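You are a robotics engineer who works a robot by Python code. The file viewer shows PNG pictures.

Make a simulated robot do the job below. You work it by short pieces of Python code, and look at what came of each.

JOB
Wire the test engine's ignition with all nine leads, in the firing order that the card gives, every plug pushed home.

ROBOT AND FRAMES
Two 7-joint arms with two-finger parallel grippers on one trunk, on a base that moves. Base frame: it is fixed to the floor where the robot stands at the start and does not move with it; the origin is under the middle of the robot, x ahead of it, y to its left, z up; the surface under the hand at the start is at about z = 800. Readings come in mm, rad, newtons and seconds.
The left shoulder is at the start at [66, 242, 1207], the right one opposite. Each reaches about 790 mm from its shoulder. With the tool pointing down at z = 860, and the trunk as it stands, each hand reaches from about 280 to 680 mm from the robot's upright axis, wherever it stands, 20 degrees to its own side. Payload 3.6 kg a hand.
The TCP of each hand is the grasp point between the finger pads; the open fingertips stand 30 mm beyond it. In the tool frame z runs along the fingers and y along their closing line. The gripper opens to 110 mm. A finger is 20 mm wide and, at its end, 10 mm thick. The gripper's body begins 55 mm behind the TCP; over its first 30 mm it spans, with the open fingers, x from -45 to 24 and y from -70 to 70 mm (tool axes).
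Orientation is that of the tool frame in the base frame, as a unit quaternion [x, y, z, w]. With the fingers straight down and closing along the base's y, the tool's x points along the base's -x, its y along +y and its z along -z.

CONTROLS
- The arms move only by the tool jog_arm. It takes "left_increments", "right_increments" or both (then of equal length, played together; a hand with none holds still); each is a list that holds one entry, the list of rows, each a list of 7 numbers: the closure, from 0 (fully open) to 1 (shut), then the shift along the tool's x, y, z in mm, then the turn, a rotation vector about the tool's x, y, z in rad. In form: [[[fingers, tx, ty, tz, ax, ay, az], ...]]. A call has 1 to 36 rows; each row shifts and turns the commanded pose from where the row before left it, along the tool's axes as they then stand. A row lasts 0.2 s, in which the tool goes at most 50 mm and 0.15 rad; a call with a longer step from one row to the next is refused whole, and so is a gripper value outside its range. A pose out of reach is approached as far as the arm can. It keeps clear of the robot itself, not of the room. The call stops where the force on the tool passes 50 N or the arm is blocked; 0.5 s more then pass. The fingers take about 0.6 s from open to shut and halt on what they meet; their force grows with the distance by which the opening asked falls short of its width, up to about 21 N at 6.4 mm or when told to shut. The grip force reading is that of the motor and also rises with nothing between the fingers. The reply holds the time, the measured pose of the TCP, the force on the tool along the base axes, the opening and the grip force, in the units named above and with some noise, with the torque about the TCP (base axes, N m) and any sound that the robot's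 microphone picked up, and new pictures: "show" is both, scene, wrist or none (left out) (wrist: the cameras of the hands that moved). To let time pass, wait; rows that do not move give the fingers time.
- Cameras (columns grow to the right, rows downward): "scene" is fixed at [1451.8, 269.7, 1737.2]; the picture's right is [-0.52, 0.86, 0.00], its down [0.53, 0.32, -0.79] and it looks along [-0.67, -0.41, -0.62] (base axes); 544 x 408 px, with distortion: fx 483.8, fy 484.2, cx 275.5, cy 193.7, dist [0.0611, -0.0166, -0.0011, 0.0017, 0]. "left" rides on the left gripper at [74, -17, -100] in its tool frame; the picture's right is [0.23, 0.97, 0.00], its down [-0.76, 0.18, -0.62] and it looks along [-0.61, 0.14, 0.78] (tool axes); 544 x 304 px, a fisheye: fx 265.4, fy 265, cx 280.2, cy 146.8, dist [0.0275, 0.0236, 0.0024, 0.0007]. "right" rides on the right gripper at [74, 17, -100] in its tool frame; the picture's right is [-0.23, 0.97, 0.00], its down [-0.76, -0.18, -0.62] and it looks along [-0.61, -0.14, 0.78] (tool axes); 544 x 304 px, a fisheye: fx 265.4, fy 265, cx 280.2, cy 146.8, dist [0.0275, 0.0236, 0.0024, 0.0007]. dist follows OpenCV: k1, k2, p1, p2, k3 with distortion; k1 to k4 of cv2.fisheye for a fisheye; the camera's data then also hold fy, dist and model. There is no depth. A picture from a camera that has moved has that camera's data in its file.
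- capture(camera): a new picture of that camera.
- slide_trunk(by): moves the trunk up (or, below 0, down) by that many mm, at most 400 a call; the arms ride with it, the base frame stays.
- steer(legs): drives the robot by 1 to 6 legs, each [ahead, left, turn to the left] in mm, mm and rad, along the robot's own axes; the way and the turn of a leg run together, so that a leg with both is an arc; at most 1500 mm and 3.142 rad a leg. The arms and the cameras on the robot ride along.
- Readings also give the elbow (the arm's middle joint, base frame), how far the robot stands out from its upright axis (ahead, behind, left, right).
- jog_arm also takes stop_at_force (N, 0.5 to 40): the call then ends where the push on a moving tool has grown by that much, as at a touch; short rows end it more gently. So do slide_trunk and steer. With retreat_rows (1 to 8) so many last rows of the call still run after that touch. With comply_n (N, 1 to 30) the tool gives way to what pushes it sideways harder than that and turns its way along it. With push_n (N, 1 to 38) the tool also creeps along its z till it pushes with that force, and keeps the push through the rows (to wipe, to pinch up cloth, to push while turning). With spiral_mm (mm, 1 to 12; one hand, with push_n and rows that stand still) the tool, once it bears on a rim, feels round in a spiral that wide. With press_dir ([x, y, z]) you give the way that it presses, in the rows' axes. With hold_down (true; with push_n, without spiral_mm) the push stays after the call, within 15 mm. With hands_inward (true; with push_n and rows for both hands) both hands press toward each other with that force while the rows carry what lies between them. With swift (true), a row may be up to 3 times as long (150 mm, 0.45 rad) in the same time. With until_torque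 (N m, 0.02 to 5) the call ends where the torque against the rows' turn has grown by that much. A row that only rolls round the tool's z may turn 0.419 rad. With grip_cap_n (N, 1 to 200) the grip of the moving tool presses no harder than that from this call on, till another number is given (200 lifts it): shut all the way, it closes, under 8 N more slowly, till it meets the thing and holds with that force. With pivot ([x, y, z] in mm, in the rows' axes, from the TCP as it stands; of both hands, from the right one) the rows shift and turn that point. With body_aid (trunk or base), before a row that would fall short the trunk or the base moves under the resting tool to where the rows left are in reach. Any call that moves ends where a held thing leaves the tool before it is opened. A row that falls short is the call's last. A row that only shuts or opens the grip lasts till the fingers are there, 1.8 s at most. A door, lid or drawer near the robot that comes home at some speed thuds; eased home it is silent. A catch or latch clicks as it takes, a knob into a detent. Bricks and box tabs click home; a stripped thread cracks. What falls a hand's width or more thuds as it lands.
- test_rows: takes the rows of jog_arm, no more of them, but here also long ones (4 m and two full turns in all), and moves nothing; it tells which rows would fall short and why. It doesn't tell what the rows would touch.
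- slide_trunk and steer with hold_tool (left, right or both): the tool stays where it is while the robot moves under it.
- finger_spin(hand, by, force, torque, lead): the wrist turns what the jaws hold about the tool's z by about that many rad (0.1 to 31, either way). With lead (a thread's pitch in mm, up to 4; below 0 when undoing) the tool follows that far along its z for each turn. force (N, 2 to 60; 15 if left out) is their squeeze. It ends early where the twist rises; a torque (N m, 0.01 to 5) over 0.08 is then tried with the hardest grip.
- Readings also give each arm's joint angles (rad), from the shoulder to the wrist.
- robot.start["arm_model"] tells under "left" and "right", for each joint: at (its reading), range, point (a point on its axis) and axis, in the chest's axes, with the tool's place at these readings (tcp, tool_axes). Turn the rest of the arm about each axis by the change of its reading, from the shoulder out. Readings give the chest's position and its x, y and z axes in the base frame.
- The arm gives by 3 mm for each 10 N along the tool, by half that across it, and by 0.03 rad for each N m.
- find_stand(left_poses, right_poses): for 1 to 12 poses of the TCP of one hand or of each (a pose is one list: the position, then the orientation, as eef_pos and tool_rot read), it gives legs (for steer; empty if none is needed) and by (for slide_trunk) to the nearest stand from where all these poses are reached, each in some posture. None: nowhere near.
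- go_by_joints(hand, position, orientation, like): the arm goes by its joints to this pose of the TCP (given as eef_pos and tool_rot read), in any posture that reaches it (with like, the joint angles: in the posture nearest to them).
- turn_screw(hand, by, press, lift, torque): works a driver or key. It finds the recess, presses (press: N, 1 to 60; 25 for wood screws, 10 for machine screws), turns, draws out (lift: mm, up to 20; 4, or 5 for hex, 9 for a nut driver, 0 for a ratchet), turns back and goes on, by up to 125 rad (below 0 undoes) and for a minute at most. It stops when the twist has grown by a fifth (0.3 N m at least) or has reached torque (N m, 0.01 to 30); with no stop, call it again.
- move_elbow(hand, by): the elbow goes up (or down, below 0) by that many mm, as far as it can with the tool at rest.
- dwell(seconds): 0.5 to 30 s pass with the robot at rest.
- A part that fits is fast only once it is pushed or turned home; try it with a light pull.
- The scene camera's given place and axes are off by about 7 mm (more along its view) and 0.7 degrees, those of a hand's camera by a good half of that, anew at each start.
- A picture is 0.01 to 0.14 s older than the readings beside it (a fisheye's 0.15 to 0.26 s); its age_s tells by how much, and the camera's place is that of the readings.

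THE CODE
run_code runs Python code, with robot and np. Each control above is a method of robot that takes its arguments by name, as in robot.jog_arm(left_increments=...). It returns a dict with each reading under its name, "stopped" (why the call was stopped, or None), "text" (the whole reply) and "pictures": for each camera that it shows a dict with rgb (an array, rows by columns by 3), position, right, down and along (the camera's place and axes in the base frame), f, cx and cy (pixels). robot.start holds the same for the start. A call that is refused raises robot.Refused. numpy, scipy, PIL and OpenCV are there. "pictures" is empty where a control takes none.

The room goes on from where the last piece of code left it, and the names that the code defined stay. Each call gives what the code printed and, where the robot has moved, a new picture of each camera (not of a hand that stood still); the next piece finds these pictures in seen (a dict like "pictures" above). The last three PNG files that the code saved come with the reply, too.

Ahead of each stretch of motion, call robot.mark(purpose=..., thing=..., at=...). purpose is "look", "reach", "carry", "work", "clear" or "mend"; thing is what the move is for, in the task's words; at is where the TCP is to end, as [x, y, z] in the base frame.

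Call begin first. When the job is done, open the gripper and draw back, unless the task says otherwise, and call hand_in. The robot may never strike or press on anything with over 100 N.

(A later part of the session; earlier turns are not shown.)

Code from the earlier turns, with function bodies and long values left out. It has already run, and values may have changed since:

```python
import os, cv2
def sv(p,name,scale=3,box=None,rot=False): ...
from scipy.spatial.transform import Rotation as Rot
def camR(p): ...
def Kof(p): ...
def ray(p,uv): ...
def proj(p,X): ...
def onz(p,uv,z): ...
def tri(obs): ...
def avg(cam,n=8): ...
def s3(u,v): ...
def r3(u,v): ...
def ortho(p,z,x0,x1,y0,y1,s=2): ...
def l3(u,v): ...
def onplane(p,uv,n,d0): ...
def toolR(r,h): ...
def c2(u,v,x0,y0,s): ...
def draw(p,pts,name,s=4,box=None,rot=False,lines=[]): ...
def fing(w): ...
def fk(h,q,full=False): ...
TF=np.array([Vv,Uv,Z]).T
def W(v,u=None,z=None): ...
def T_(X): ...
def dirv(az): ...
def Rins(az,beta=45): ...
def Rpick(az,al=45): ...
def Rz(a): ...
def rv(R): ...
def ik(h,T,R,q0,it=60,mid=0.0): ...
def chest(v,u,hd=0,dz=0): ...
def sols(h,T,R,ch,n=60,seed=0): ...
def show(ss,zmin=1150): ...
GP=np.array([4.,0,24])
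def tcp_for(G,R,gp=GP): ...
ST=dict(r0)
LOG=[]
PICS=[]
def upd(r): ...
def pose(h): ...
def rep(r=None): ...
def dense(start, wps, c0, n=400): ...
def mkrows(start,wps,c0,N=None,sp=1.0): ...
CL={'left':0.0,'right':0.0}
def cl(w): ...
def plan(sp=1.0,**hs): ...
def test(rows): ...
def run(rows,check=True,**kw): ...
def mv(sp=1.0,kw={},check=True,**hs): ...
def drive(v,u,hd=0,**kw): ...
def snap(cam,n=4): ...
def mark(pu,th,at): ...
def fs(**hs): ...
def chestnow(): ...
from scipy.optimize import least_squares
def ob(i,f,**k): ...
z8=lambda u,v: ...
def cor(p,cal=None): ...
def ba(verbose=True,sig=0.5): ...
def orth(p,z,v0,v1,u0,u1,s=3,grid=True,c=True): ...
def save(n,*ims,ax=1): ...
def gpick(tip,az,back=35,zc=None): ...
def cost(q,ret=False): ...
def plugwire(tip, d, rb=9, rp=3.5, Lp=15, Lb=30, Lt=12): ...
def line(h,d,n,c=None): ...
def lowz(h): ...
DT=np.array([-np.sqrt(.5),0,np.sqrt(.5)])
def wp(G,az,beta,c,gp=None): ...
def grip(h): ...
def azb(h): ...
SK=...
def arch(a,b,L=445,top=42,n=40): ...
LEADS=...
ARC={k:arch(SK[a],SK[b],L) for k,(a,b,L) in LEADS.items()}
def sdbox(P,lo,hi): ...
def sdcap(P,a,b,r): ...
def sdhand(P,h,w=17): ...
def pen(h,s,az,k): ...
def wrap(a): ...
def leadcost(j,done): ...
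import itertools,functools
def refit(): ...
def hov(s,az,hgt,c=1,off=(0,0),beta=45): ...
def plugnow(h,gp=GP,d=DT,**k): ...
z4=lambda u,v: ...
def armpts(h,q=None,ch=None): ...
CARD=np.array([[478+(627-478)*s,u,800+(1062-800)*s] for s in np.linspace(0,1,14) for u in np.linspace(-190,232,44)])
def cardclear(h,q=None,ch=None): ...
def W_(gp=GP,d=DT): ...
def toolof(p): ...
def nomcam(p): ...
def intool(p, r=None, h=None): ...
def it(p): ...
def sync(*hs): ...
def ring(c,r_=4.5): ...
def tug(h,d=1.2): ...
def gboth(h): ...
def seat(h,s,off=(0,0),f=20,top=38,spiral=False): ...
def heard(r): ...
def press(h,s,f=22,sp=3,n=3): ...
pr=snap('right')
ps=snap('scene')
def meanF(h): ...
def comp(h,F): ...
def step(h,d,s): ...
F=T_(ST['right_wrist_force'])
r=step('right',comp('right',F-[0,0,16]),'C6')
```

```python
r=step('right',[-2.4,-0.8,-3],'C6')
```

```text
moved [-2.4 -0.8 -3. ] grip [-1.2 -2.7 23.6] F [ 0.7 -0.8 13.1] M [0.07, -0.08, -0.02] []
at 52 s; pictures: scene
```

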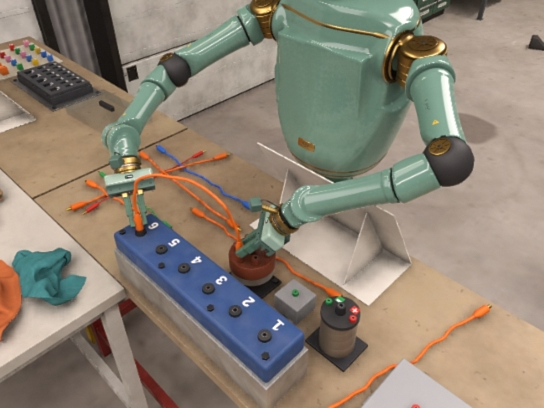

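```python
r=step('right',[-0.9,-0.5,-4.5],'C6')
```

```text
moved [-0.9 -0.5 -4.5] grip [-1.4 -2.9 23.5] F [ 3.  -0.8 21.2] M [0.26, -0.23, -0.01] []
at 52 s; pictures: scene
```

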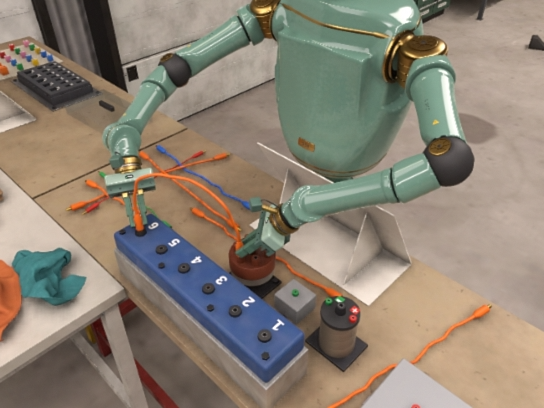

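```python
r=step('right',[0.6,-0.4,-5],'C6')
```

```text
moved [ 0.6 -0.4 -5. ] grip [-0.8 -3.7 23.2] F [ 0.9  0.  29. ] M [0.38, -0.22, -0.03] []
at 53 s; pictures: scene
```

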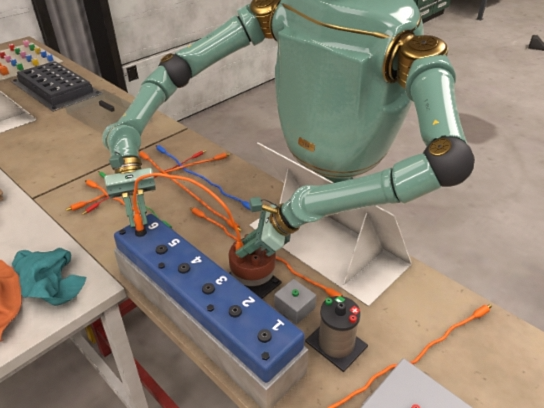

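```python
pr=snap('right',6);ps=snap('scene',16);pl=snap('left')
save('o.png',draw(cor(pr),[],None,10,(250,75,330,155),False),draw(cor(ps),[],None,20,(122,205,162,245),False,[ring(SK['C6'],8.5),ring(SK['C6']+[0,0,44],5)]))
save('s.png',draw(cor(ps),[],None,20,(122,205,162,245),False),draw(cor(pr),[],None,12,(55,20,125,85),False,[ring(SK['T4'],8.5),ring(SK['T4']+[0,0,44],5)]))
for l in LOG[-8:]: print(l['clock'],T_(l['right_eef_pos']),T_(l['chest position']),l['right_opening'])
```

```text
43.2 [ 963.  -258.9  990.2] [ 361.7 -142.6 1290.4] 16.3
44.6 [ 963.3 -261.   991. ] [ 361.8 -142.4 1290.5] 16.3
47.8 [ 962.1 -262.2  981. ] [ 361.4 -142.3 1290.3] 16.3
50.4 [ 962.2 -262.5  980.7] [ 359.8 -141.  1290.2] 16.3
51.0 [ 961.9 -262.2  980.8] [ 359.5 -141.1 1290.4] 16.3
51.7 [ 960.7 -261.6  981.7] [ 359.5 -141.  1290.5] 16.3
52.4 [ 960.2 -261.9  981.4] [ 359.5 -141.  1292.7] 16.3
53.1 [ 960.8 -262.8  980.9] [ 358.5 -140.9 1291.9] 16.3
at 53 s; pictures: o.png, s.png
```

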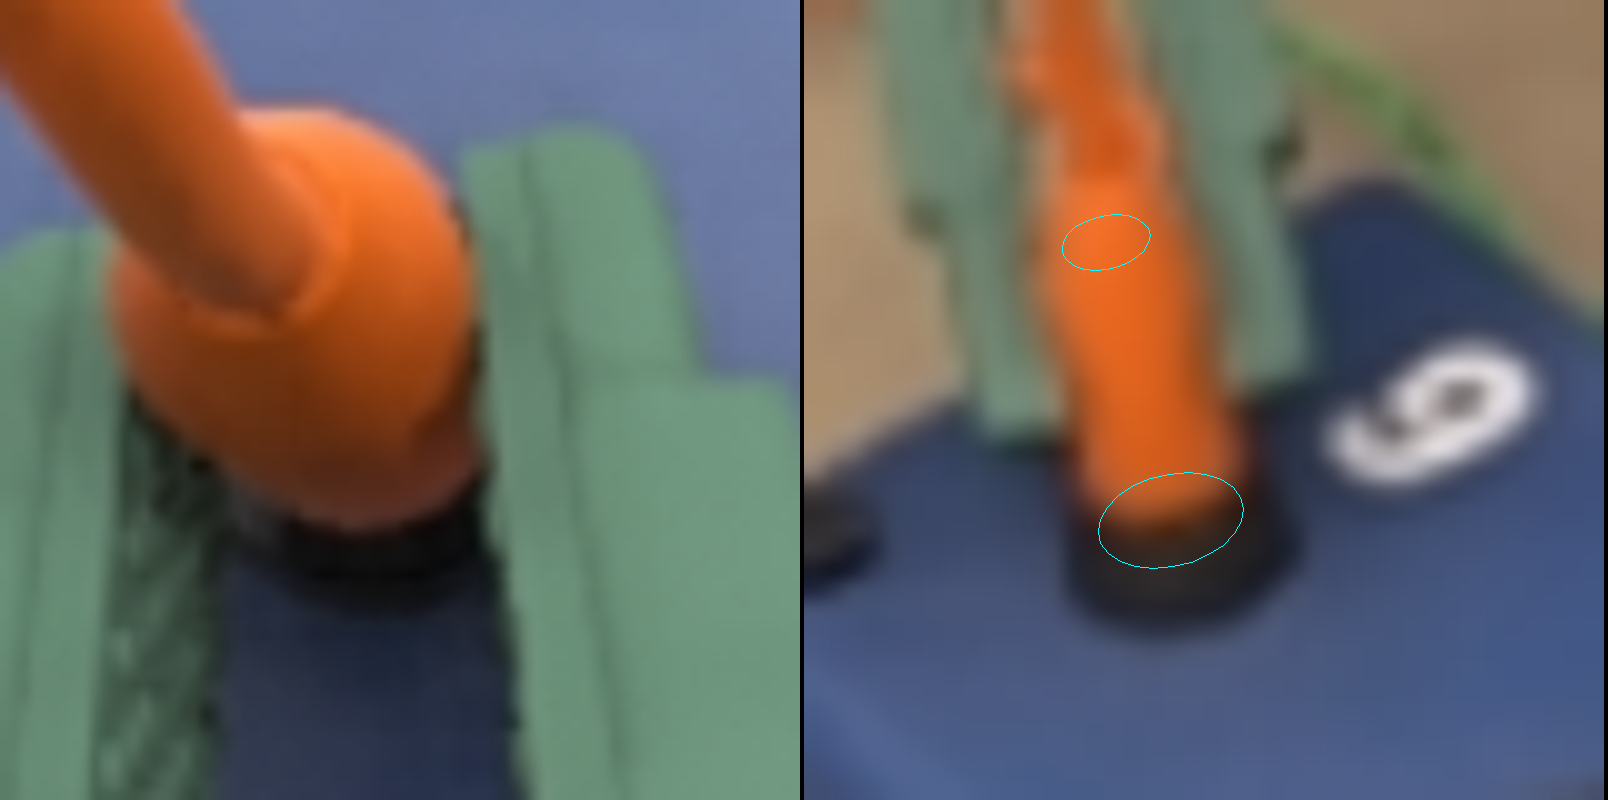

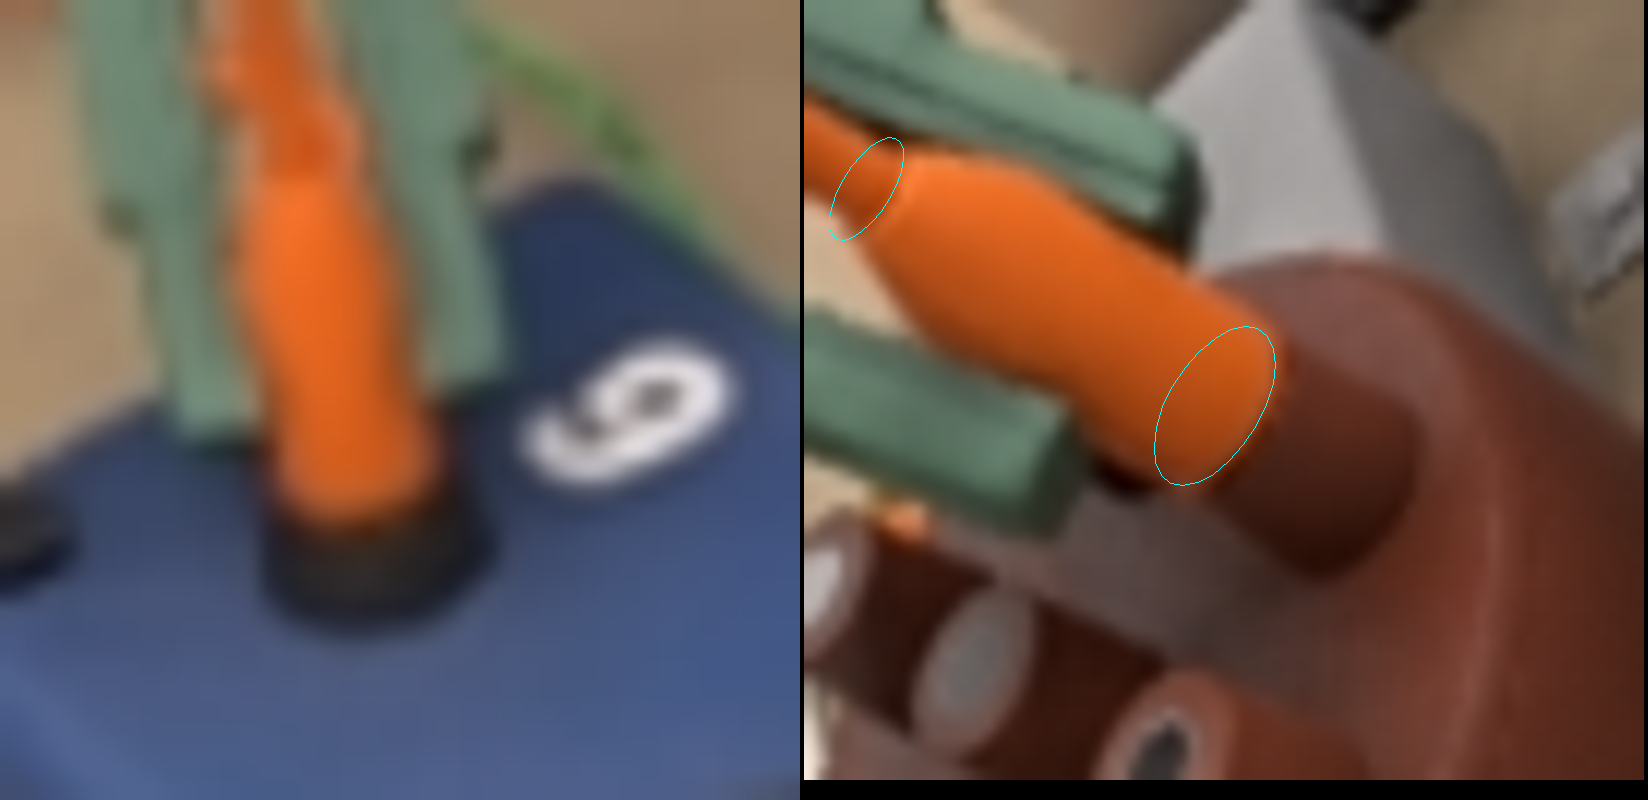

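```python
r=step('right',[1.6,1.2,17.0],'C6')
r=step('right',[0,0,2.5],'C6')
```

```text
moved [ 1.6  1.2 17. ] grip [-0.1 -2.8 23.7] F [ 0.9 -1.4 -0.5] M [-0.23, 0.02, 0.02] []
moved [0.  0.  2.5] grip [ 0.2 -2.7 23.7] F [-0.2 -2.4 -6. ] M [-0.39, 0.1, -0.01] []
at 55 s; pictures: scene
```

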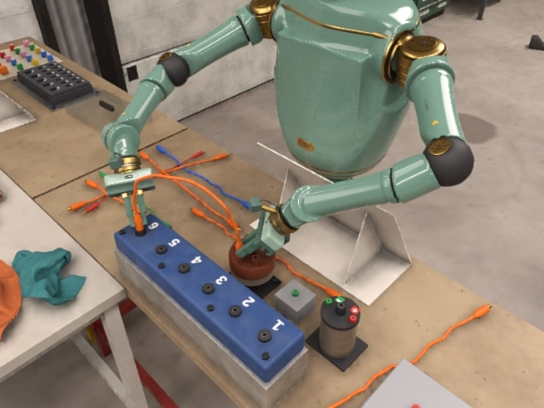

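```python
print(azb('right'))
r=run({'right':line('right',[0,0,0],5)},False,comply_n=1);print(grip('right')-SK['C6'],meanF('right'),np.round(T_(ST['right_moment']),2).tolist(),azb('right'),heard(r))
r=step('right',[0,0,3],'C6');print(azb('right'))
```

```text
(np.float64(63.016340675921235), np.float64(47.026291241221514))
[ 0.1 -2.6 23.8] [-0.4 -2.7 -6.1] [-0.33, 0.11, 0.0] (np.float64(63.016340675921235), np.float64(47.026291241221514)) []
moved [0 0 3] grip [ 0.1 -2.4 23.8] F [  0.4  -2.5 -12.2] M [-0.48, 0.13, -0.03] []
(np.float64(63.23857335579045), np.float64(46.566242503853815))
at 57 s; pictures: scene
```

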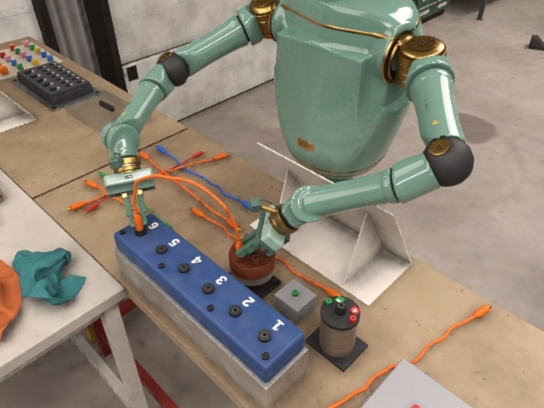

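```python
def resM(h,s):
    r_=(SK[s]-[0,0,4]-T_(pose(h)[0]))/1000;return T_(ST[h+'_moment'])-np.cross(r_,meanF(h))
def stepr(h,d,rot,s,show=True):
    t,R=pose(h);c=W(SK[s]-[0,0,4]);Q=Rot.from_rotvec(W(rot)).as_matrix();dt=c+Q@(t-c)-t+W(d)
    rows=[[CL[h]]+list(map(float,R.T@dt))+list(map(float,R.T@W(rot)))]+[[CL[h],0,0,0,0,0,0]]*2
    r=run({h:rows},False)
    if show: print('grip',grip(h)-SK[s],'F',meanF(h),'resM',np.round(resM(h,s),2).tolist(),np.round(azb(h),1),heard(r))
    return r
print(np.round(resM('right','C6'),2).tolist())
def pitchax(h): az=azb(h)[0];return np.array([np.sin(np.radians(az)),-np.cos(np.radians(az)),0])  # +: beta grows
mark('mend','orange lead plug',pose('right')[0])
r=stepr('right',[0,-0.5,-7],pitchax('right')*np.radians(-3),'C6')
```

```text
[-0.13, 0.03, 0.0]
grip [-0.7 -1.8 23.5] F [-1.3 -3.  -3.7] resM [-0.03, 0.05, 0.0] [63.1 44.3] []
at 57 s; pictures: scene
```

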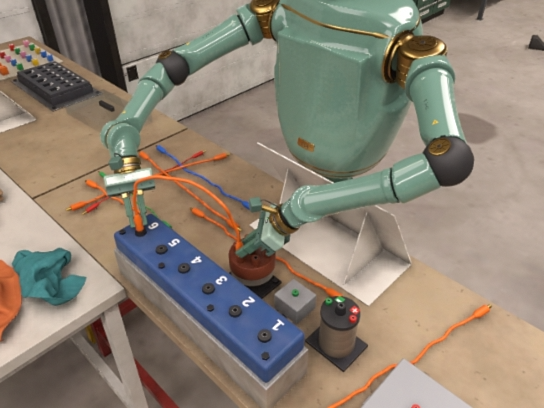

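```python
r=stepr('right',[-1.6,-2.2,-11],pitchax('right')*np.radians(-1.5)+[0,0.008,0],'C6')
```

```text
grip [ 0.9 -1.9 22. ] F [ 1.1 -1.1 12.5] resM [-0.07, 0.07, 0.02] [63.3 43.9] []
at 58 s; pictures: scene
```

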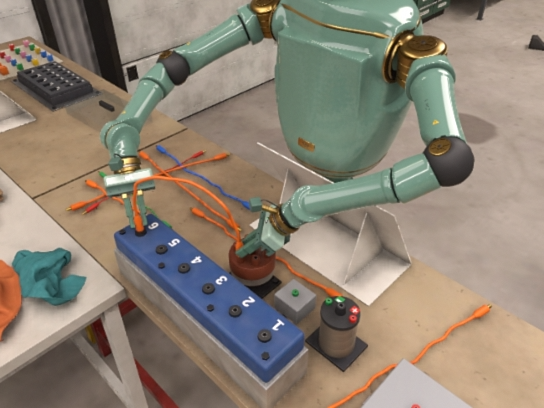

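```python
r=stepr('right',[0,-0.6,-4],np.radians([-2.0,1.6,0]),'C6')
```

```text
grip [ 1.9 -1.2 17. ] F [ 1.6  1.3 10.2] resM [-0.04, -0.04, 0.02] [63.1 41.4] ['heard: snap']
at 59 s; pictures: scene, right
```

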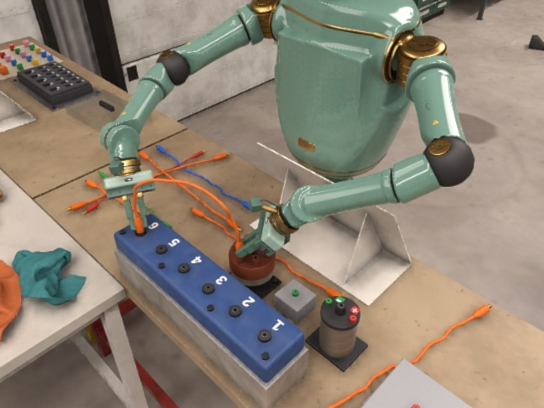

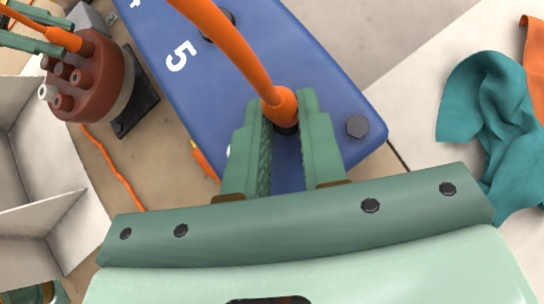

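```python
mark('work','orange lead plug',pose('right')[0])
r=run({'right':line('right',W(0,0,-3),1)+line('right',W(0.3,0.5,11.5),2)+line('right',[0,0,0],2),'left':line('left',[0,0,0],1)+line('left',W(0,-0.5,1.8),2)+line('left',[0,0,0],2)},False)
for h,s in(('left','T4'),('right','C6')): print(h,grip(h)-SK[s],meanF(h),np.round(resM(h,s),2).tolist())
print(heard(r))
pl=snap('left');pr=snap('right');ps=snap('scene',12)
save('o.png',draw(it(pr),[],None,10,(250,75,330,155),False,plugwire(GP+DT*31.5,DT,8.5,Lp=14.5)),draw(cor(ps),[],None,20,(122,205,162,245),False,[ring(SK['C6'],8.5),ring(SK['C6']+[0,0,42],5)]))
```

```text
left [ 2.5  0.3 22.6] [-3.1  0.5 -0.6] [-0.04, -0.04, 0.01]
right [ 2.  -1.  16.9] [ 1.8  1.4 -0.2] [0.07, -0.1, -0.03]
[]
at 60 s; pictures: scene, o.png
```

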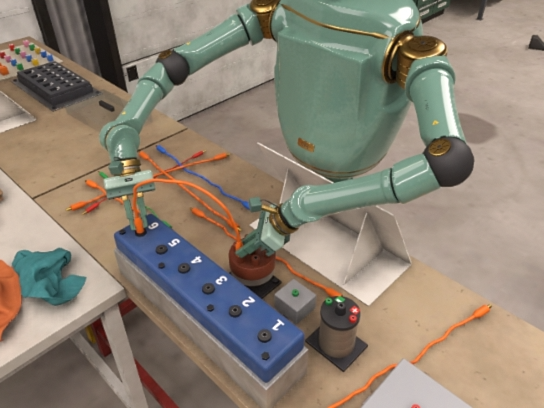

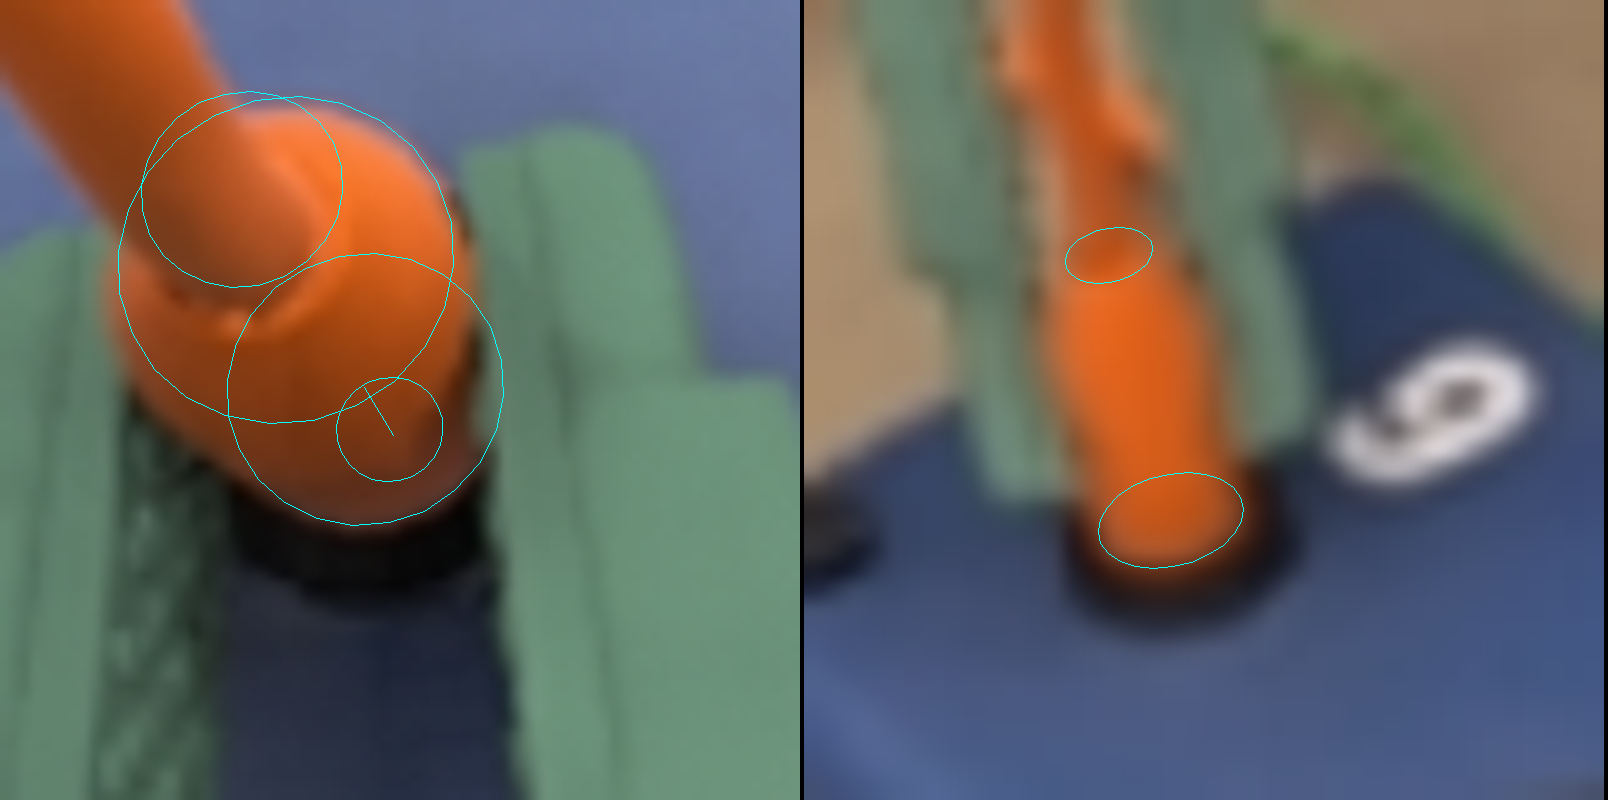

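```python
r=run({h:line(h,[0,0,2.8],1)+line(h,[0,0,0],2) for h in('left','right')},False)
for h,s in(('left','T4'),('right','C6')): print(h,grip(h)-SK[s],meanF(h),heard(r))
assert abs(grip('left')[2]-SK['T4'][2]-22.5)<1.5 and abs(grip('right')[2]-SK['C6'][2]-17)<1.5
def backoff(h,d,up=0,c=None,az=None,beta=None):
    a,b=azb(h);return wp(grip(h)-T_(pose(h)[1][:,2])*d+[0,0,up],a if az is None else az,b if beta is None else beta,CL[h] if c is None else c)
mark('clear','orange lead',backoff('left',110,160)[0])
r=run({h:line(h,[0,0,-2.5],1)+line(h,[0,0,0],1,cl(30)) for h in('left','right')},False);print(ST['left_opening'],ST['right_opening'])
rows=plan(left=[backoff('left',45),backoff('left',85,60,beta=38),wp((760,30,1190),-70,15,cl(26))],right=[backoff('right',45),backoff('right',85,40,beta=38),wp((770,-360,1150),75,10,cl(34))])
print(test(rows))
r=run(rows);rep(r);print(cardclear('left'))
pl=snap('left');pr=snap('right');ps=snap('scene')
draw(cor(ps),[],'s.png',5,(90,110,390,380),lines=[ARC['6']@TF.T])
```

```text
left [ 2.7  0.1 22.7] [-2.9  0.5 -7.2] []
right [ 1.9  0.5 17.8] [ 0.4  1.4 -3.3] []
30.4 30.6
every row is in reach
l tcp [ 755.4   39.5 1211.5] F [-0.6 -0.4  0.4] open 26.5 gf 0.0 el [ 564.1  316.1 1424.1] q [2.35, 0.86, -2.09, 2.02, -1.49, 1.38, -0.61]
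r tcp [ 767.5 -369.1 1173.8] F [0.4 0.2 0. ] open 34.4 gf 0.1 el [ 573.7 -623.6 1342.8] q [1.92, 0.96, -1.68, 1.95, -1.86, 1.75, -0.87]
base [ 331.9 -140. ] -0.51 chest [ 360.8 -141.9 1290.9] t 64.1
  > left joints allow a turn about the tool's z of: [2.269, -3.665]
  > right joints allow a turn about the tool's z of: [4.363, -2.094]
253
at 64 s; pictures: scene, right, left, s.png
```

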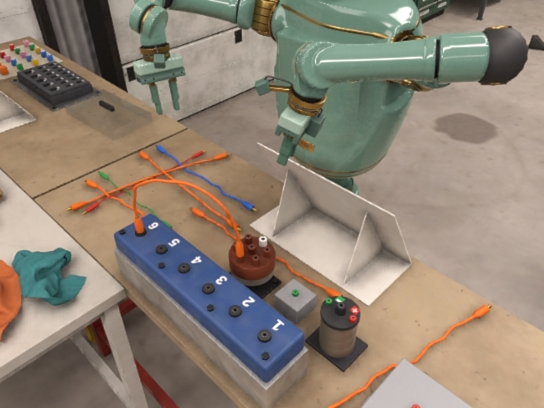

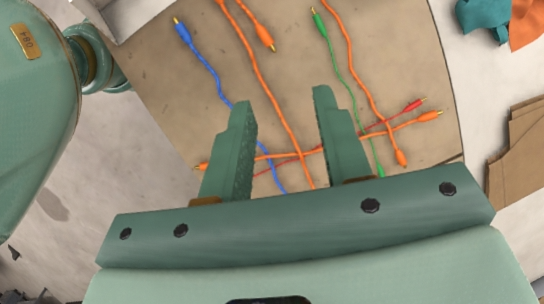

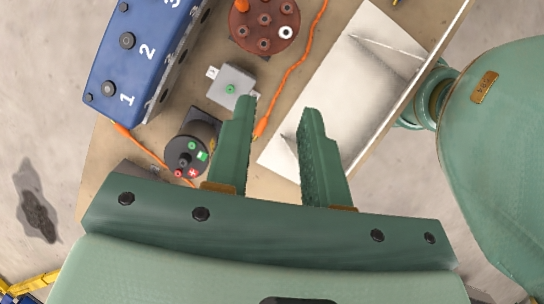

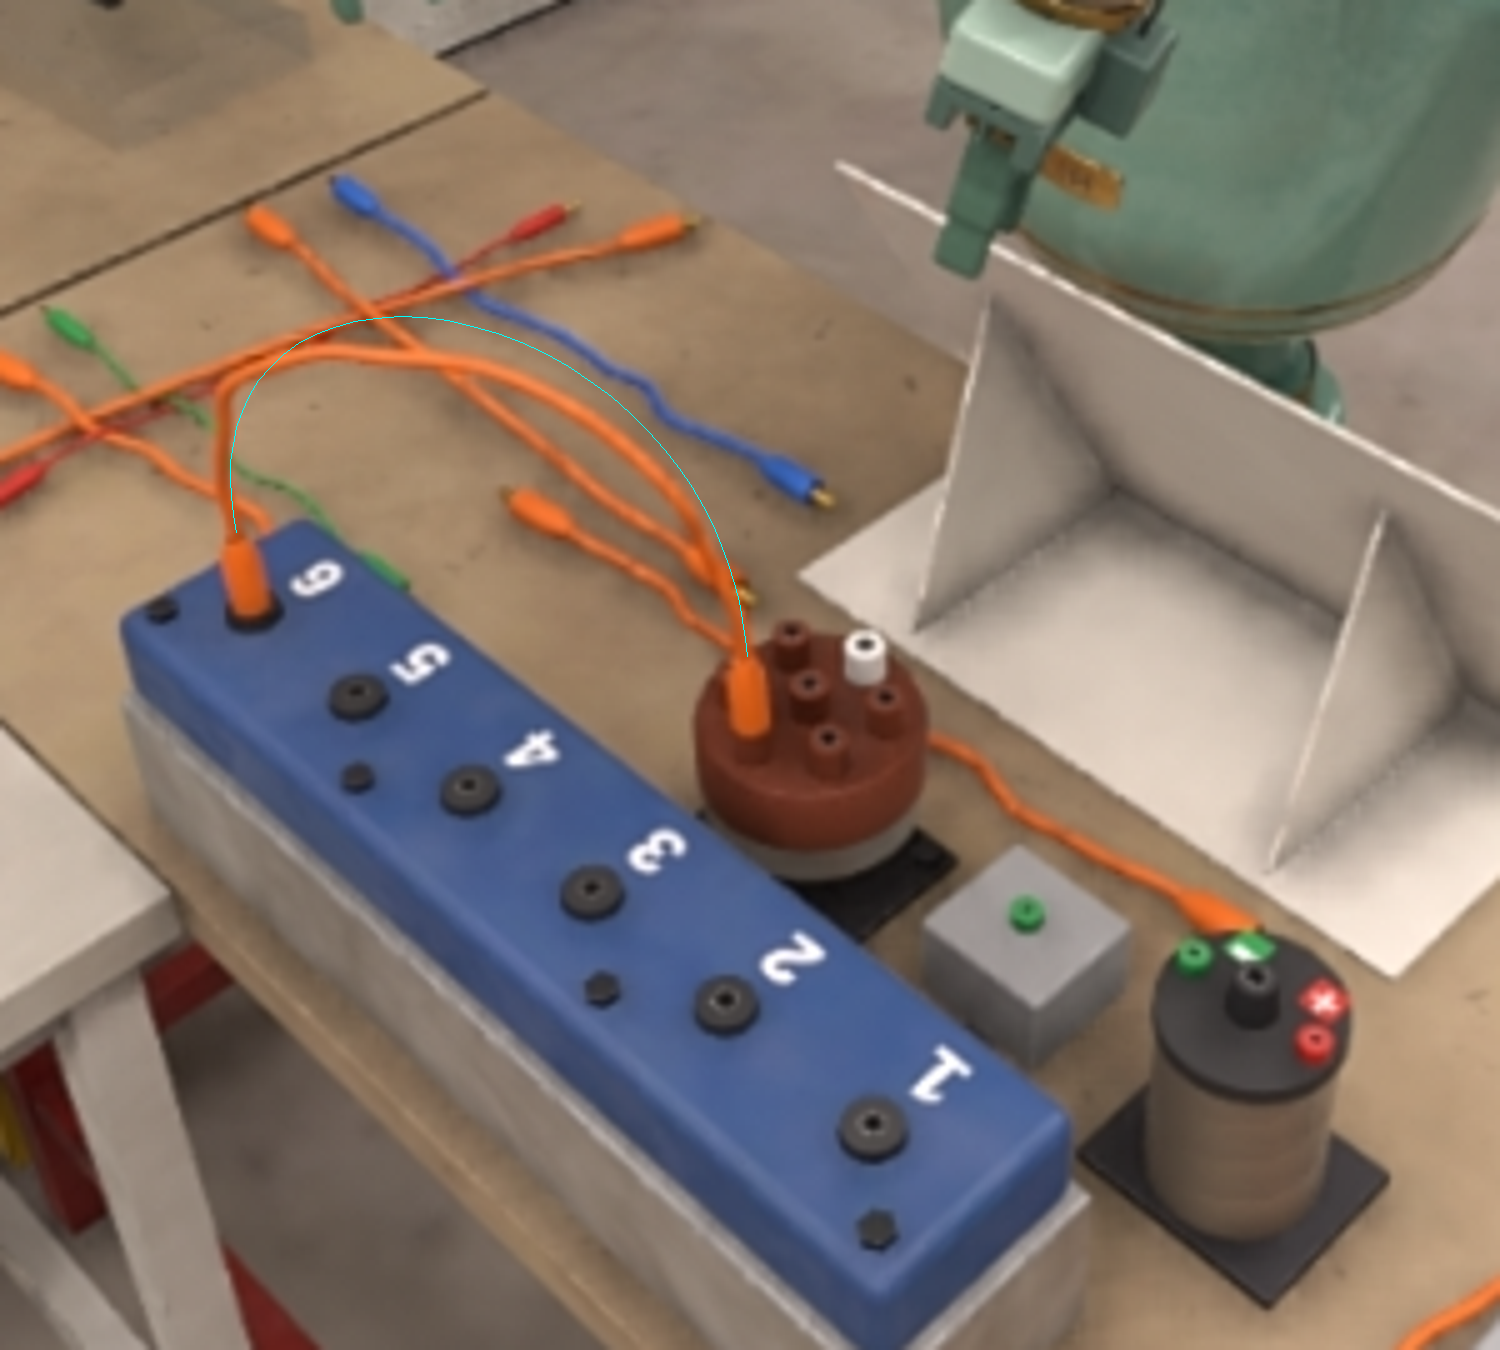

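```python
ARC={k:arch(SK[a],SK[b],L) for k,(a,b,L) in LEADS.items()}
AZ={'left':list(range(-130,41,10)),'right':list(range(-40,131,10))}
def wristclear(s,az):
    R=TF.T@Rins(az);w=SK[s]+[0,0,20]-R@GP-190*R[:,2];return np.linalg.norm(CARD-w,axis=1).min()
PEN={(h,s,az,k):pen(h,s,az,k) for h in AZ for j,(a,b,_) in LEADS.items() for s in(a,b) for az in AZ[h] for k in LEADS if k!=j}
OKAZ={(h,s):[az for az in AZ[h] if wristclear(s,az)>=66 and not(s[0]=='C' and abs(az)>80)] for h in AZ for s in SK}
def leadcost(j,done):
    a,b,_=LEADS[j];best=(1e9,)
    for sl,sr in((a,b),(b,a)):
        d=SK[sr]-SK[sl];dr=np.degrees(np.arctan2(d[1],d[0]));dv=wrap(dr+90)
        cL={az:sum(PEN['left',sl,az,k] for k in done) for az in OKAZ['left',sl]}
        cR={az:sum(PEN['right',sr,az,k] for k in done) for az in OKAZ['right',sr]}
        for al in cL:
            for ar in cR:
                tw=(al+90-dv)+(ar-90-dv)
                c=cL[al]+cR[ar]+(tw/130)**2+0.5*((al+65)/50)**2+0.5*((ar-65)/50)**2+1*max(0,abs(dv)-90)/30
                if c<best[0]: best=(round(c,1),'L',sl,al,round(cL[al],1),'R',sr,ar,round(cR[ar],1),'tw',round(tw))
    return best
LC=functools.lru_cache(None)(leadcost)
res=[]
for o in itertools.permutations('12345bgr'):
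    o=('6',)+o
    if min(o.index(x) for x in'bgr')<4 or o.index('r')<max(o.index('b'),o.index('g')): continue
    res.append((sum(LC(j,frozenset(o[:i]))[0] for i,j in enumerate(o)),o))
res.sort();seen_=set();k=0
for c,o in res:
    key=''.join(x for x in o if x not in'gr')
    if key in seen_: continue
    seen_.add(key);k+=1;print(round(c,1),''.join(o))
    if k<=4:
        for i,j in enumerate(o): print('     ',j,*LC(j,frozenset(o[:i])))
    if k>12: break
```

```text
21.7 6325gb14r
      6 0.2 L T4 -40 0 R C6 70 0 tw -33
      3 1.2 L C3 -80 0.0 R T3 30 0.0 tw 122
      2 0.3 L C2 -80 0.0 R T5 50 0.0 tw 56
      5 2.4 L T2 -60 0.0 R C5 30 1.1 tw -129
      g 8.1 L mod -50 0.0 R coilgreen 120 0.0 tw -280
      b 0.5 L coilc -70 0.0 R TC 50 0.4 tw -20
      1 0.4 L C1 -80 0.0 R T1 70 0.0 tw 78
      4 7.4 L C4 -50 5.0 R T6 60 0.0 tw 195
      r 1.2 L supply -60 0.0 R coilred -10 0.0 tw -35
21.7 6352gb14r
      6 0.2 L T4 -40 0 R C6 70 0 tw -33
      3 1.2 L C3 -80 0.0 R T3 30 0.0 tw 122
      5 2.4 L T2 -60 0.0 R C5 30 1.1 tw -129
      2 0.3 L C2 -80 0.0 R T5 50 0.0 tw 56
      g 8.1 L mod -50 0.0 R coilgreen 120 0.0 tw -280
      b 0.5 L coilc -70 0.0 R TC 50 0.4 tw -20
      1 0.4 L C1 -80 0.0 R T1 70 0.0 tw 78
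      4 7.4 L C4 -50 5.0 R T6 60 0.0 tw 195
      r 1.2 L supply -60 0.0 R coilred -10 0.0 tw -35
22.9 6235gb14r
      6 0.2 L T4 -40 0 R C6 70 0 tw -33
      2 0.3 L C2 -80 0.0 R T5 50 0.0 tw 56
      3 2.4 L T3 -30 0.0 R C3 80 0.8 tw -138
      5 2.4 L T2 -60 0.0 R C5 30 1.1 tw -129
      g 8.1 L mod -50 0.0 R coilgreen 120 0.0 tw -280
      b 0.5 L coilc -70 0.0 R TC 50 0.4 tw -20
      1 0.4 L C1 -80 0.0 R T1 70 0.0 tw 78
      4 7.4 L C4 -50 5.0 R T6 60 0.0 tw 195
      r 1.2 L supply -60 0.0 R coilred -10 0.0 tw -35
23.2 6315gb42r
      6 0.2 L T4 -40 0 R C6 70 0 tw -33
      3 1.2 L C3 -80 0.0 R T3 30 0.0 tw 122
      1 0.4 L C1 -80 0.0 R T1 70 0.0 tw 78
      5 2.4 L T2 -60 0.0 R C5 30 1.1 tw -129
      g 9.0 L mod -50 0.0 R coilgreen 80 0.0 tw -320
      b 0.1 L coilc -60 0.0 R TC 80 0.0 tw 20
      4 5.9 L C4 -80 4.2 R T6 60 0.0 tw 165
      2 2.8 L C2 -30 1.4 R T5 80 0.0 tw 136
      r 1.2 L supply -60 0.0 R coilred -10 0.0 tw -35
23.2 6351gb42r
24.2 6315gb2r4
24.2 6351gb2r4
24.4 6135gb42r
25.4 6135gb2r4
26.3 6532gb1r4
26.7 6253gb1r4
26.7 6523gb1r4
27.6 6321gb45r
at 64 s; pictures: none, as the robot has not moved
```

```python
def leadcost(j,done,top=1):
    a,b,_=LEADS[j];out=[]
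    for sl,sr in((a,b),(b,a)):
        best=(1e9,)
        d=SK[sr]-SK[sl];dr=np.degrees(np.arctan2(d[1],d[0]));dv=wrap(dr+90)
        cL={az:sum(PEN['left',sl,az,k] for k in done) for az in OKAZ['left',sl]}
        cR={az:sum(PEN['right',sr,az,k] for k in done) for az in OKAZ['right',sr]}
        for al in cL:
            for ar in cR:
                tw=(al+90-dv)+(ar-90-dv)
                c=cL[al]+cR[ar]+0.5*(tw/180)**2+1.0*(tw/220)**6+0.3*((al+65)/50)**2+0.3*((ar-65)/50)**2+1*max(0,abs(dv)-95)/30
                if c<best[0]: best=(round(c,1),'L',sl,al,round(cL[al],1),'R',sr,ar,round(cR[ar],1),'tw',round(tw))
        out.append(best)
    return min(out) if top==1 else out
LC=functools.lru_cache(None)(leadcost)
res=[]
for o in itertools.permutations('12345bgr'):
    o=('6',)+o
    if min(o.index(x) for x in'bgr')<4 or o.index('r')<max(o.index('b'),o.index('g')): continue
    res.append((sum(LC(j,frozenset(o[:i]))[0] for i,j in enumerate(o)),o))
res.sort();seen_=set();k=0
for c,o in res:
    key=''.join(x for x in o if x not in'r')
    if key in seen_: continue
    seen_.add(key);k+=1;print(round(c,1),''.join(o))
    if k<=4:
        for i,j in enumerate(o): print('     ',j,*LC(j,frozenset(o[:i])))
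    if k>12: break
print(leadcost('4',['6'],2))
```

```text
17.6 6325bg14r
      6 0.1 L T4 -40 0 R C6 70 0 tw -33
      3 0.4 L C3 -80 0.0 R T3 30 0.0 tw 122
      2 0.1 L C2 -70 0.0 R T5 60 0.0 tw 76
      5 1.6 L T2 -60 0.0 R C5 30 1.1 tw -129
      b 0.5 L coilc -60 0.0 R TC 50 0.4 tw -10
      g 8.0 L mod -50 0.0 R coilgreen 130 0.3 tw -270
      1 0.1 L C1 -80 0.0 R T1 70 0.0 tw 78
      4 6.1 L C4 -50 5.0 R T6 60 0.0 tw 195
      r 0.7 L supply -60 0.0 R coilred -10 0.0 tw -35
17.6 6325gb14r
      6 0.1 L T4 -40 0 R C6 70 0 tw -33
      3 0.4 L C3 -80 0.0 R T3 30 0.0 tw 122
      2 0.1 L C2 -70 0.0 R T5 60 0.0 tw 76
      5 1.6 L T2 -60 0.0 R C5 30 1.1 tw -129
      g 8.0 L mod -50 0.0 R coilgreen 130 0.3 tw -270
      b 0.5 L coilc -60 0.0 R TC 50 0.4 tw -10
      1 0.1 L C1 -80 0.0 R T1 70 0.0 tw 78
      4 6.1 L C4 -50 5.0 R T6 60 0.0 tw 195
      r 0.7 L supply -60 0.0 R coilred -10 0.0 tw -35
17.6 6352bg14r
      6 0.1 L T4 -40 0 R C6 70 0 tw -33
      3 0.4 L C3 -80 0.0 R T3 30 0.0 tw 122
      5 1.6 L T2 -60 0.0 R C5 30 1.1 tw -129
      2 0.1 L C2 -70 0.0 R T5 60 0.0 tw 76
      b 0.5 L coilc -60 0.0 R TC 50 0.4 tw -10
      g 8.0 L mod -50 0.0 R coilgreen 130 0.3 tw -270
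      1 0.1 L C1 -80 0.0 R T1 70 0.0 tw 78
      4 6.1 L C4 -50 5.0 R T6 60 0.0 tw 195
      r 0.7 L supply -60 0.0 R coilred -10 0.0 tw -35
17.6 6352gb14r
      6 0.1 L T4 -40 0 R C6 70 0 tw -33
      3 0.4 L C3 -80 0.0 R T3 30 0.0 tw 122
      5 1.6 L T2 -60 0.0 R C5 30 1.1 tw -129
      2 0.1 L C2 -70 0.0 R T5 60 0.0 tw 76
      g 8.0 L mod -50 0.0 R coilgreen 130 0.3 tw -270
      b 0.5 L coilc -60 0.0 R TC 50 0.4 tw -10
      1 0.1 L C1 -80 0.0 R T1 70 0.0 tw 78
      4 6.1 L C4 -50 5.0 R T6 60 0.0 tw 195
      r 0.7 L supply -60 0.0 R coilred -10 0.0 tw -35
18.6 6235bg14r
18.6 6235gb14r
19.5 6315b4g2r
19.5 6351b4g2r
19.5 6315bg42r
19.5 6315gb42r
19.5 6351bg42r
19.5 6351gb42r
19.8 6325b1gr4
[(np.float64(1.5), 'L', 'T6', -60, np.float64(0.0), 'R', 'C4', 40, np.float64(0.4), 'tw', -195), (np.float64(0.6), 'L', 'C4', -80, np.float64(0.0), 'R', 'T6', 60, np.float64(0.0), 'tw', 165)]
at 64 s; pictures: none, as the robot has not moved
```

```python
OKAZ['right','mod']=[50,60]
LC=functools.lru_cache(None)(leadcost)
for o in ['6432gb51r','6342gb51r','6324gb51r','6423gb51r','6234gb51r','6324gb15r','6324bg15r']:
    print(o,round(sum(LC(j,frozenset(o[:i]))[0] for i,j in enumerate(o)),1))
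    for i,j in enumerate(o):
        if i: print('     ',j,' | '.join(' '.join(map(str,x)) for x in leadcost(j,o[:i],2)))
```

```text
6432gb51r 40.5
      4 1.5 L T6 -60 0.0 R C4 40 0.4 tw -195 | 0.6 L C4 -80 0.0 R T6 60 0.0 tw 165
      3 2.3 L T3 -30 0.0 R C3 0 0.0 tw -218 | 1.2 L C3 -60 0.0 R T3 -30 0.0 tw 82
      2 25.6 L T5 -60 15.4 R C2 50 2.8 tw -284 | 0.2 L C2 -70 0.0 R T5 80 0.0 tw 96
      g 8.0 L mod -50 0.0 R coilgreen 130 0.3 tw -270 | 0.0 L coilgreen -80 0.0 R mod 60 0.0 tw -10
      b 19.9 L TC -50 0.2 R coilc 100 7.4 tw -310 | 20.5 L coilc -50 0.0 R TC 50 20.4 tw 0
      5 2.8 L T2 -60 1.2 R C5 30 1.1 tw -129 | 19.1 L C5 -80 6.2 R T2 60 9.1 tw 241
      1 25.7 L T1 -70 14.9 R C1 40 1.2 tw -302 | 15.0 L C1 -80 0.0 R T1 70 14.9 tw 78
      r 4.4 L coilred -10 0.0 R supply 130 0.0 tw -205 | 0.7 L supply -60 0.0 R coilred -10 0.0 tw -35
6342gb51r 41.1
      3 1.4 L T3 -30 0.0 R C3 80 0.8 tw -138 | 0.4 L C3 -80 0.0 R T3 30 0.0 tw 122
      4 2.0 L T6 -60 0.5 R C4 40 0.4 tw -195 | 3.5 L C4 -40 2.1 R T6 60 0.0 tw 205
      2 25.6 L T5 -60 15.4 R C2 50 2.8 tw -284 | 0.2 L C2 -70 0.0 R T5 80 0.0 tw 96
      g 8.0 L mod -50 0.0 R coilgreen 130 0.3 tw -270 | 0.0 L coilgreen -80 0.0 R mod 60 0.0 tw -10
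      b 19.9 L TC -50 0.2 R coilc 100 7.4 tw -310 | 20.5 L coilc -50 0.0 R TC 50 20.4 tw 0
      5 2.8 L T2 -60 1.2 R C5 30 1.1 tw -129 | 19.1 L C5 -80 6.2 R T2 60 9.1 tw 241
      1 25.7 L T1 -70 14.9 R C1 40 1.2 tw -302 | 15.0 L C1 -80 0.0 R T1 70 14.9 tw 78
      r 4.4 L coilred -10 0.0 R supply 130 0.0 tw -205 | 0.7 L supply -60 0.0 R coilred -10 0.0 tw -35
6324gb51r 41.0
      3 1.4 L T3 -30 0.0 R C3 80 0.8 tw -138 | 0.4 L C3 -80 0.0 R T3 30 0.0 tw 122
      2 5.0 L T5 40 0.0 R C2 10 0.0 tw -224 | 0.1 L C2 -70 0.0 R T5 60 0.0 tw 76
      4 2.0 L T6 -60 0.5 R C4 40 0.4 tw -195 | 4.7 L C4 -40 3.3 R T6 60 0.0 tw 205
      g 8.0 L mod -50 0.0 R coilgreen 130 0.3 tw -270 | 0.0 L coilgreen -80 0.0 R mod 60 0.0 tw -10
      b 19.9 L TC -50 0.2 R coilc 100 7.4 tw -310 | 20.5 L coilc -50 0.0 R TC 50 20.4 tw 0
      5 2.8 L T2 -60 1.2 R C5 30 1.1 tw -129 | 19.1 L C5 -80 6.2 R T2 60 9.1 tw 241
      1 25.7 L T1 -70 14.9 R C1 40 1.2 tw -302 | 15.0 L C1 -80 0.0 R T1 70 14.9 tw 78
      r 4.4 L coilred -10 0.0 R supply 130 0.0 tw -205 | 0.7 L supply -60 0.0 R coilred -10 0.0 tw -35
6423gb51r 41.5
      4 1.5 L T6 -60 0.0 R C4 40 0.4 tw -195 | 0.6 L C4 -80 0.0 R T6 60 0.0 tw 165
      2 19.5 L T5 -60 12.5 R C2 70 1.5 tw -264 | 0.2 L C2 -70 0.0 R T5 80 0.0 tw 96
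      3 3.4 L T3 -30 0.0 R C3 -10 0.6 tw -228 | 2.2 L C3 -20 0.6 R T3 -30 0.0 tw 122
      g 8.0 L mod -50 0.0 R coilgreen 130 0.3 tw -270 | 0.0 L coilgreen -80 0.0 R mod 60 0.0 tw -10
      b 19.9 L TC -50 0.2 R coilc 100 7.4 tw -310 | 20.5 L coilc -50 0.0 R TC 50 20.4 tw 0
      5 2.8 L T2 -60 1.2 R C5 30 1.1 tw -129 | 19.1 L C5 -80 6.2 R T2 60 9.1 tw 241
      1 25.7 L T1 -70 14.9 R C1 40 1.2 tw -302 | 15.0 L C1 -80 0.0 R T1 70 14.9 tw 78
      r 4.4 L coilred -10 0.0 R supply 130 0.0 tw -205 | 0.7 L supply -60 0.0 R coilred -10 0.0 tw -35
6234gb51r 42.0
      2 3.1 L T5 30 0.0 R C2 80 0.0 tw -164 | 0.1 L C2 -70 0.0 R T5 60 0.0 tw 76
      3 1.4 L T3 -30 0.0 R C3 80 0.8 tw -138 | 1.7 L C3 -30 0.7 R T3 30 0.0 tw 172
      4 2.0 L T6 -60 0.5 R C4 40 0.4 tw -195 | 4.7 L C4 -40 3.3 R T6 60 0.0 tw 205
      g 8.0 L mod -50 0.0 R coilgreen 130 0.3 tw -270 | 0.0 L coilgreen -80 0.0 R mod 60 0.0 tw -10
      b 19.9 L TC -50 0.2 R coilc 100 7.4 tw -310 | 20.5 L coilc -50 0.0 R TC 50 20.4 tw 0
      5 2.8 L T2 -60 1.2 R C5 30 1.1 tw -129 | 19.1 L C5 -80 6.2 R T2 60 9.1 tw 241
      1 25.7 L T1 -70 14.9 R C1 40 1.2 tw -302 | 15.0 L C1 -80 0.0 R T1 70 14.9 tw 78
      r 4.4 L coilred -10 0.0 R supply 130 0.0 tw -205 | 0.7 L supply -60 0.0 R coilred -10 0.0 tw -35
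6324gb15r 36.9
      3 1.4 L T3 -30 0.0 R C3 80 0.8 tw -138 | 0.4 L C3 -80 0.0 R T3 30 0.0 tw 122
      2 5.0 L T5 40 0.0 R C2 10 0.0 tw -224 | 0.1 L C2 -70 0.0 R T5 60 0.0 tw 76
      4 2.0 L T6 -60 0.5 R C4 40 0.4 tw -195 | 4.7 L C4 -40 3.3 R T6 60 0.0 tw 205
      g 8.0 L mod -50 0.0 R coilgreen 130 0.3 tw -270 | 0.0 L coilgreen -80 0.0 R mod 60 0.0 tw -10
      b 19.9 L TC -50 0.2 R coilc 100 7.4 tw -310 | 20.5 L coilc -50 0.0 R TC 50 20.4 tw 0
      1 10.9 L T1 -70 0.1 R C1 40 1.2 tw -302 | 15.0 L C1 -80 0.0 R T1 70 14.9 tw 78
      5 2.8 L T2 -60 1.2 R C5 30 1.1 tw -129 | 39.5 L C5 -80 6.2 R T2 60 29.5 tw 241
      r 4.4 L coilred -10 0.0 R supply 130 0.0 tw -205 | 0.7 L supply -60 0.0 R coilred -10 0.0 tw -35
6324bg15r 34.0
      3 1.4 L T3 -30 0.0 R C3 80 0.8 tw -138 | 0.4 L C3 -80 0.0 R T3 30 0.0 tw 122
      2 5.0 L T5 40 0.0 R C2 10 0.0 tw -224 | 0.1 L C2 -70 0.0 R T5 60 0.0 tw 76
      4 2.0 L T6 -60 0.5 R C4 40 0.4 tw -195 | 4.7 L C4 -40 3.3 R T6 60 0.0 tw 205
      b 9.0 L TC -50 0.2 R coilc 130 0.0 tw -280 | 20.5 L coilc -50 0.0 R TC 50 20.4 tw 0
      g 8.0 L mod -50 0.0 R coilgreen 130 0.3 tw -270 | 19.0 L coilgreen -30 18.8 R mod 50 0.0 tw 30
      1 10.9 L T1 -70 0.1 R C1 40 1.2 tw -302 | 15.0 L C1 -80 0.0 R T1 70 14.9 tw 78
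      5 2.8 L T2 -60 1.2 R C5 30 1.1 tw -129 | 39.5 L C5 -80 6.2 R T2 60 29.5 tw 241
      r 4.4 L coilred -10 0.0 R supply 130 0.0 tw -205 | 0.7 L supply -60 0.0 R coilred -10 0.0 tw -35
at 64 s; pictures: none, as the robot has not moved
```

```python
for uv in[(895,372),(945,400),(850,205),(742,163)]: print(onplane(it(PICS[9]),c2(*uv,205,85,7),[1,0,0],9.5),end=' ')
for uv in[(80,240),(150,235),(195,70)]: print(onplane(it(PICS[9]),c2(*uv,205,85,7),[1,0,0],9.5),end=' ')
print()
from scipy.spatial import ConvexHull
from scipy.ndimage import map_coordinates,gaussian_filter
BIG=dict(r=9.0,Lp=14.5,prof=[(0,8.6),(0.6,9.0),(30,9.0),(42,5.3)],rp=3.5)
def score(rgb,col):
    a=rgb.astype(float);s=a.sum(2)+40
    if col=='o': return (a[...,0]-a[...,2]-0.6*np.abs(a[...,1]-0.42*a[...,0]))/s
    if col=='b': return (a[...,2]-a[...,0])/s
    if col=='g': return (2*a[...,1]-a[...,0]-a[...,2])/s*.7
    if col=='r': return (a[...,0]-a[...,1])/s
def ringsof(F,d,M,n=48):
    a=np.cross(d,[0.13,0.9,0.41]);a/=np.linalg.norm(a);b=np.cross(d,a);t=np.linspace(0,2*np.pi,n,endpoint=False)
    return [F-d*s+r_*(np.outer(np.cos(t),a)+np.outer(np.sin(t),b)) for s,r_ in M['prof']]
def hullpts(p,F,d,M,n=70):
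    uv=proj(p,np.concatenate(ringsof(F,d,M)));H=ConvexHull(uv);v=uv[H.vertices];v=np.r_[v,v[:1]]
    L=np.r_[0,np.cumsum(np.linalg.norm(np.diff(v,axis=0),axis=1))];s=np.linspace(0,L[-1],n,endpoint=False)
    q=np.c_[np.interp(s,L,v[:,0]),np.interp(s,L,v[:,1])];tg=np.roll(q,-1,0)-np.roll(q,1,0);tg/=np.linalg.norm(tg,axis=1)[:,None]
    return q,np.c_[tg[:,1],-tg[:,0]],H
def fitplug(p,model,x0,prior,col,M,skip=None,rng=(6,4,2.5,2),thr=0.05):
    S=score(p['rgb'],col);x=np.array(x0,float)
    for w in rng:
        q,nr,_=hullpts(p,*model(x),M);ts=np.arange(-w-1,w+1.01,.1);E=[]
        for a,n_ in zip(q,nr):
            if skip and skip(a): continue
            pts=a+np.outer(ts,n_);f=map_coordinates(S,[pts[:,1],pts[:,0]],order=1,mode='nearest');g=f[:-20]-f[20:];i=g.argmax()
            if g[i]>thr and 0<i<len(g)-1 and f[i]>0.2:
                lo=max(0,i-10);hi=min(len(g),i+11);ww=np.maximum(g[lo:hi]-g[i]*.6,0);E.append(a+n_*(ts[lo+10:hi+10]@ww/ww.sum()))
        E=np.array(E)
        def f(x):
            H=ConvexHull(proj(p,np.concatenate(ringsof(*model(x),M))));return np.r_[(E@H.equations[:,:2].T+H.equations[:,2]).max(1)/0.7,(x-x0)/prior]
        s=least_squares(f,x,loss='cauchy',diff_step=None,x_scale=prior);x=s.x
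    return x,E
def dvec(b): return np.array([-np.sin(np.radians(b)),0,np.cos(np.radians(b))])
def inhand(p,gp,b0,s0,col='o',M=BIG,sig=(0.5,4,2.5,0.7)):
    q=it(p);h=p['cam']
    def model(x):   # e at the front face (forward +), tilt, front face's distance, y
        d=dvec(b0+x[1]);d0=dvec(b0);fw=np.array([d0[2],0,-d0[0]]);return gp+d0*x[2]+fw*x[0]+[0,x[3],0],d
    w=p['st'][h+'_opening']/2+0.3;sy=-1 if h=='left' else 1
    e=proj(q,[[9.5,sy*w,30],[9.5,sy*w,-10]]);n_=np.array([e[1,1]-e[0,1],e[0,0]-e[1,0]]);n_/=np.linalg.norm(n_);n_*=np.sign(n_[0])*sy
    skip=lambda a:(a-e[0])@n_>-3.5
    x,E=fitplug(q,model,[0,0,s0,0],np.array(sig),col,M,skip);F,d=model(x)
    c=proj(q,gp);box=(int(c[0])-40,int(c[1])-45,int(c[0])+40,int(c[1])+35)
    im=draw(q,[],None,7,box,False,[np.r_[r_,r_[:1]] for r_ in ringsof(F,d,M)[1:]])
    for a in(E-box[:2]+.5)*7-.5: cv2.circle(im,(int(a[0]),int(a[1])),2,(255,255,255),-1)
    return dict(F=F,d=d,beta=b0+x[1],x=x,M=M),im
ims=[]
for i in(13,14,16,17,18,19):
    o,im=inhand(PICS[i],GP,45,20);print(i,PICS[i]['cam'],np.round(o['x'],2).tolist());ims.append(im)
save('o.png',np.concatenate(ims[0::2],1),np.concatenate(ims[1::2],1),ax=0)
```

```text
[ 9.5 26.8  3.3] [ 9.5 30.3  1. ] [ 9.5 26.9 26.5] [ 9.5 17.9 29.7] [  9.5 -31.    0.4] [  9.5 -26.6   2.5] [  9.5 -27.1  26.9] 
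13 left [0.84, -1.29, 19.18, -0.13]
14 right [1.21, -5.56, 17.23, -0.2]
16 left [0.01, -1.87, 13.91, -1.06]
17 right [1.25, -5.61, 17.2, -0.25]
18 left [-0.2, 0.03, 15.3, -0.98]
19 right [0.12, -5.67, 11.78, 0.73]
at 64 s; pictures: o.png
```

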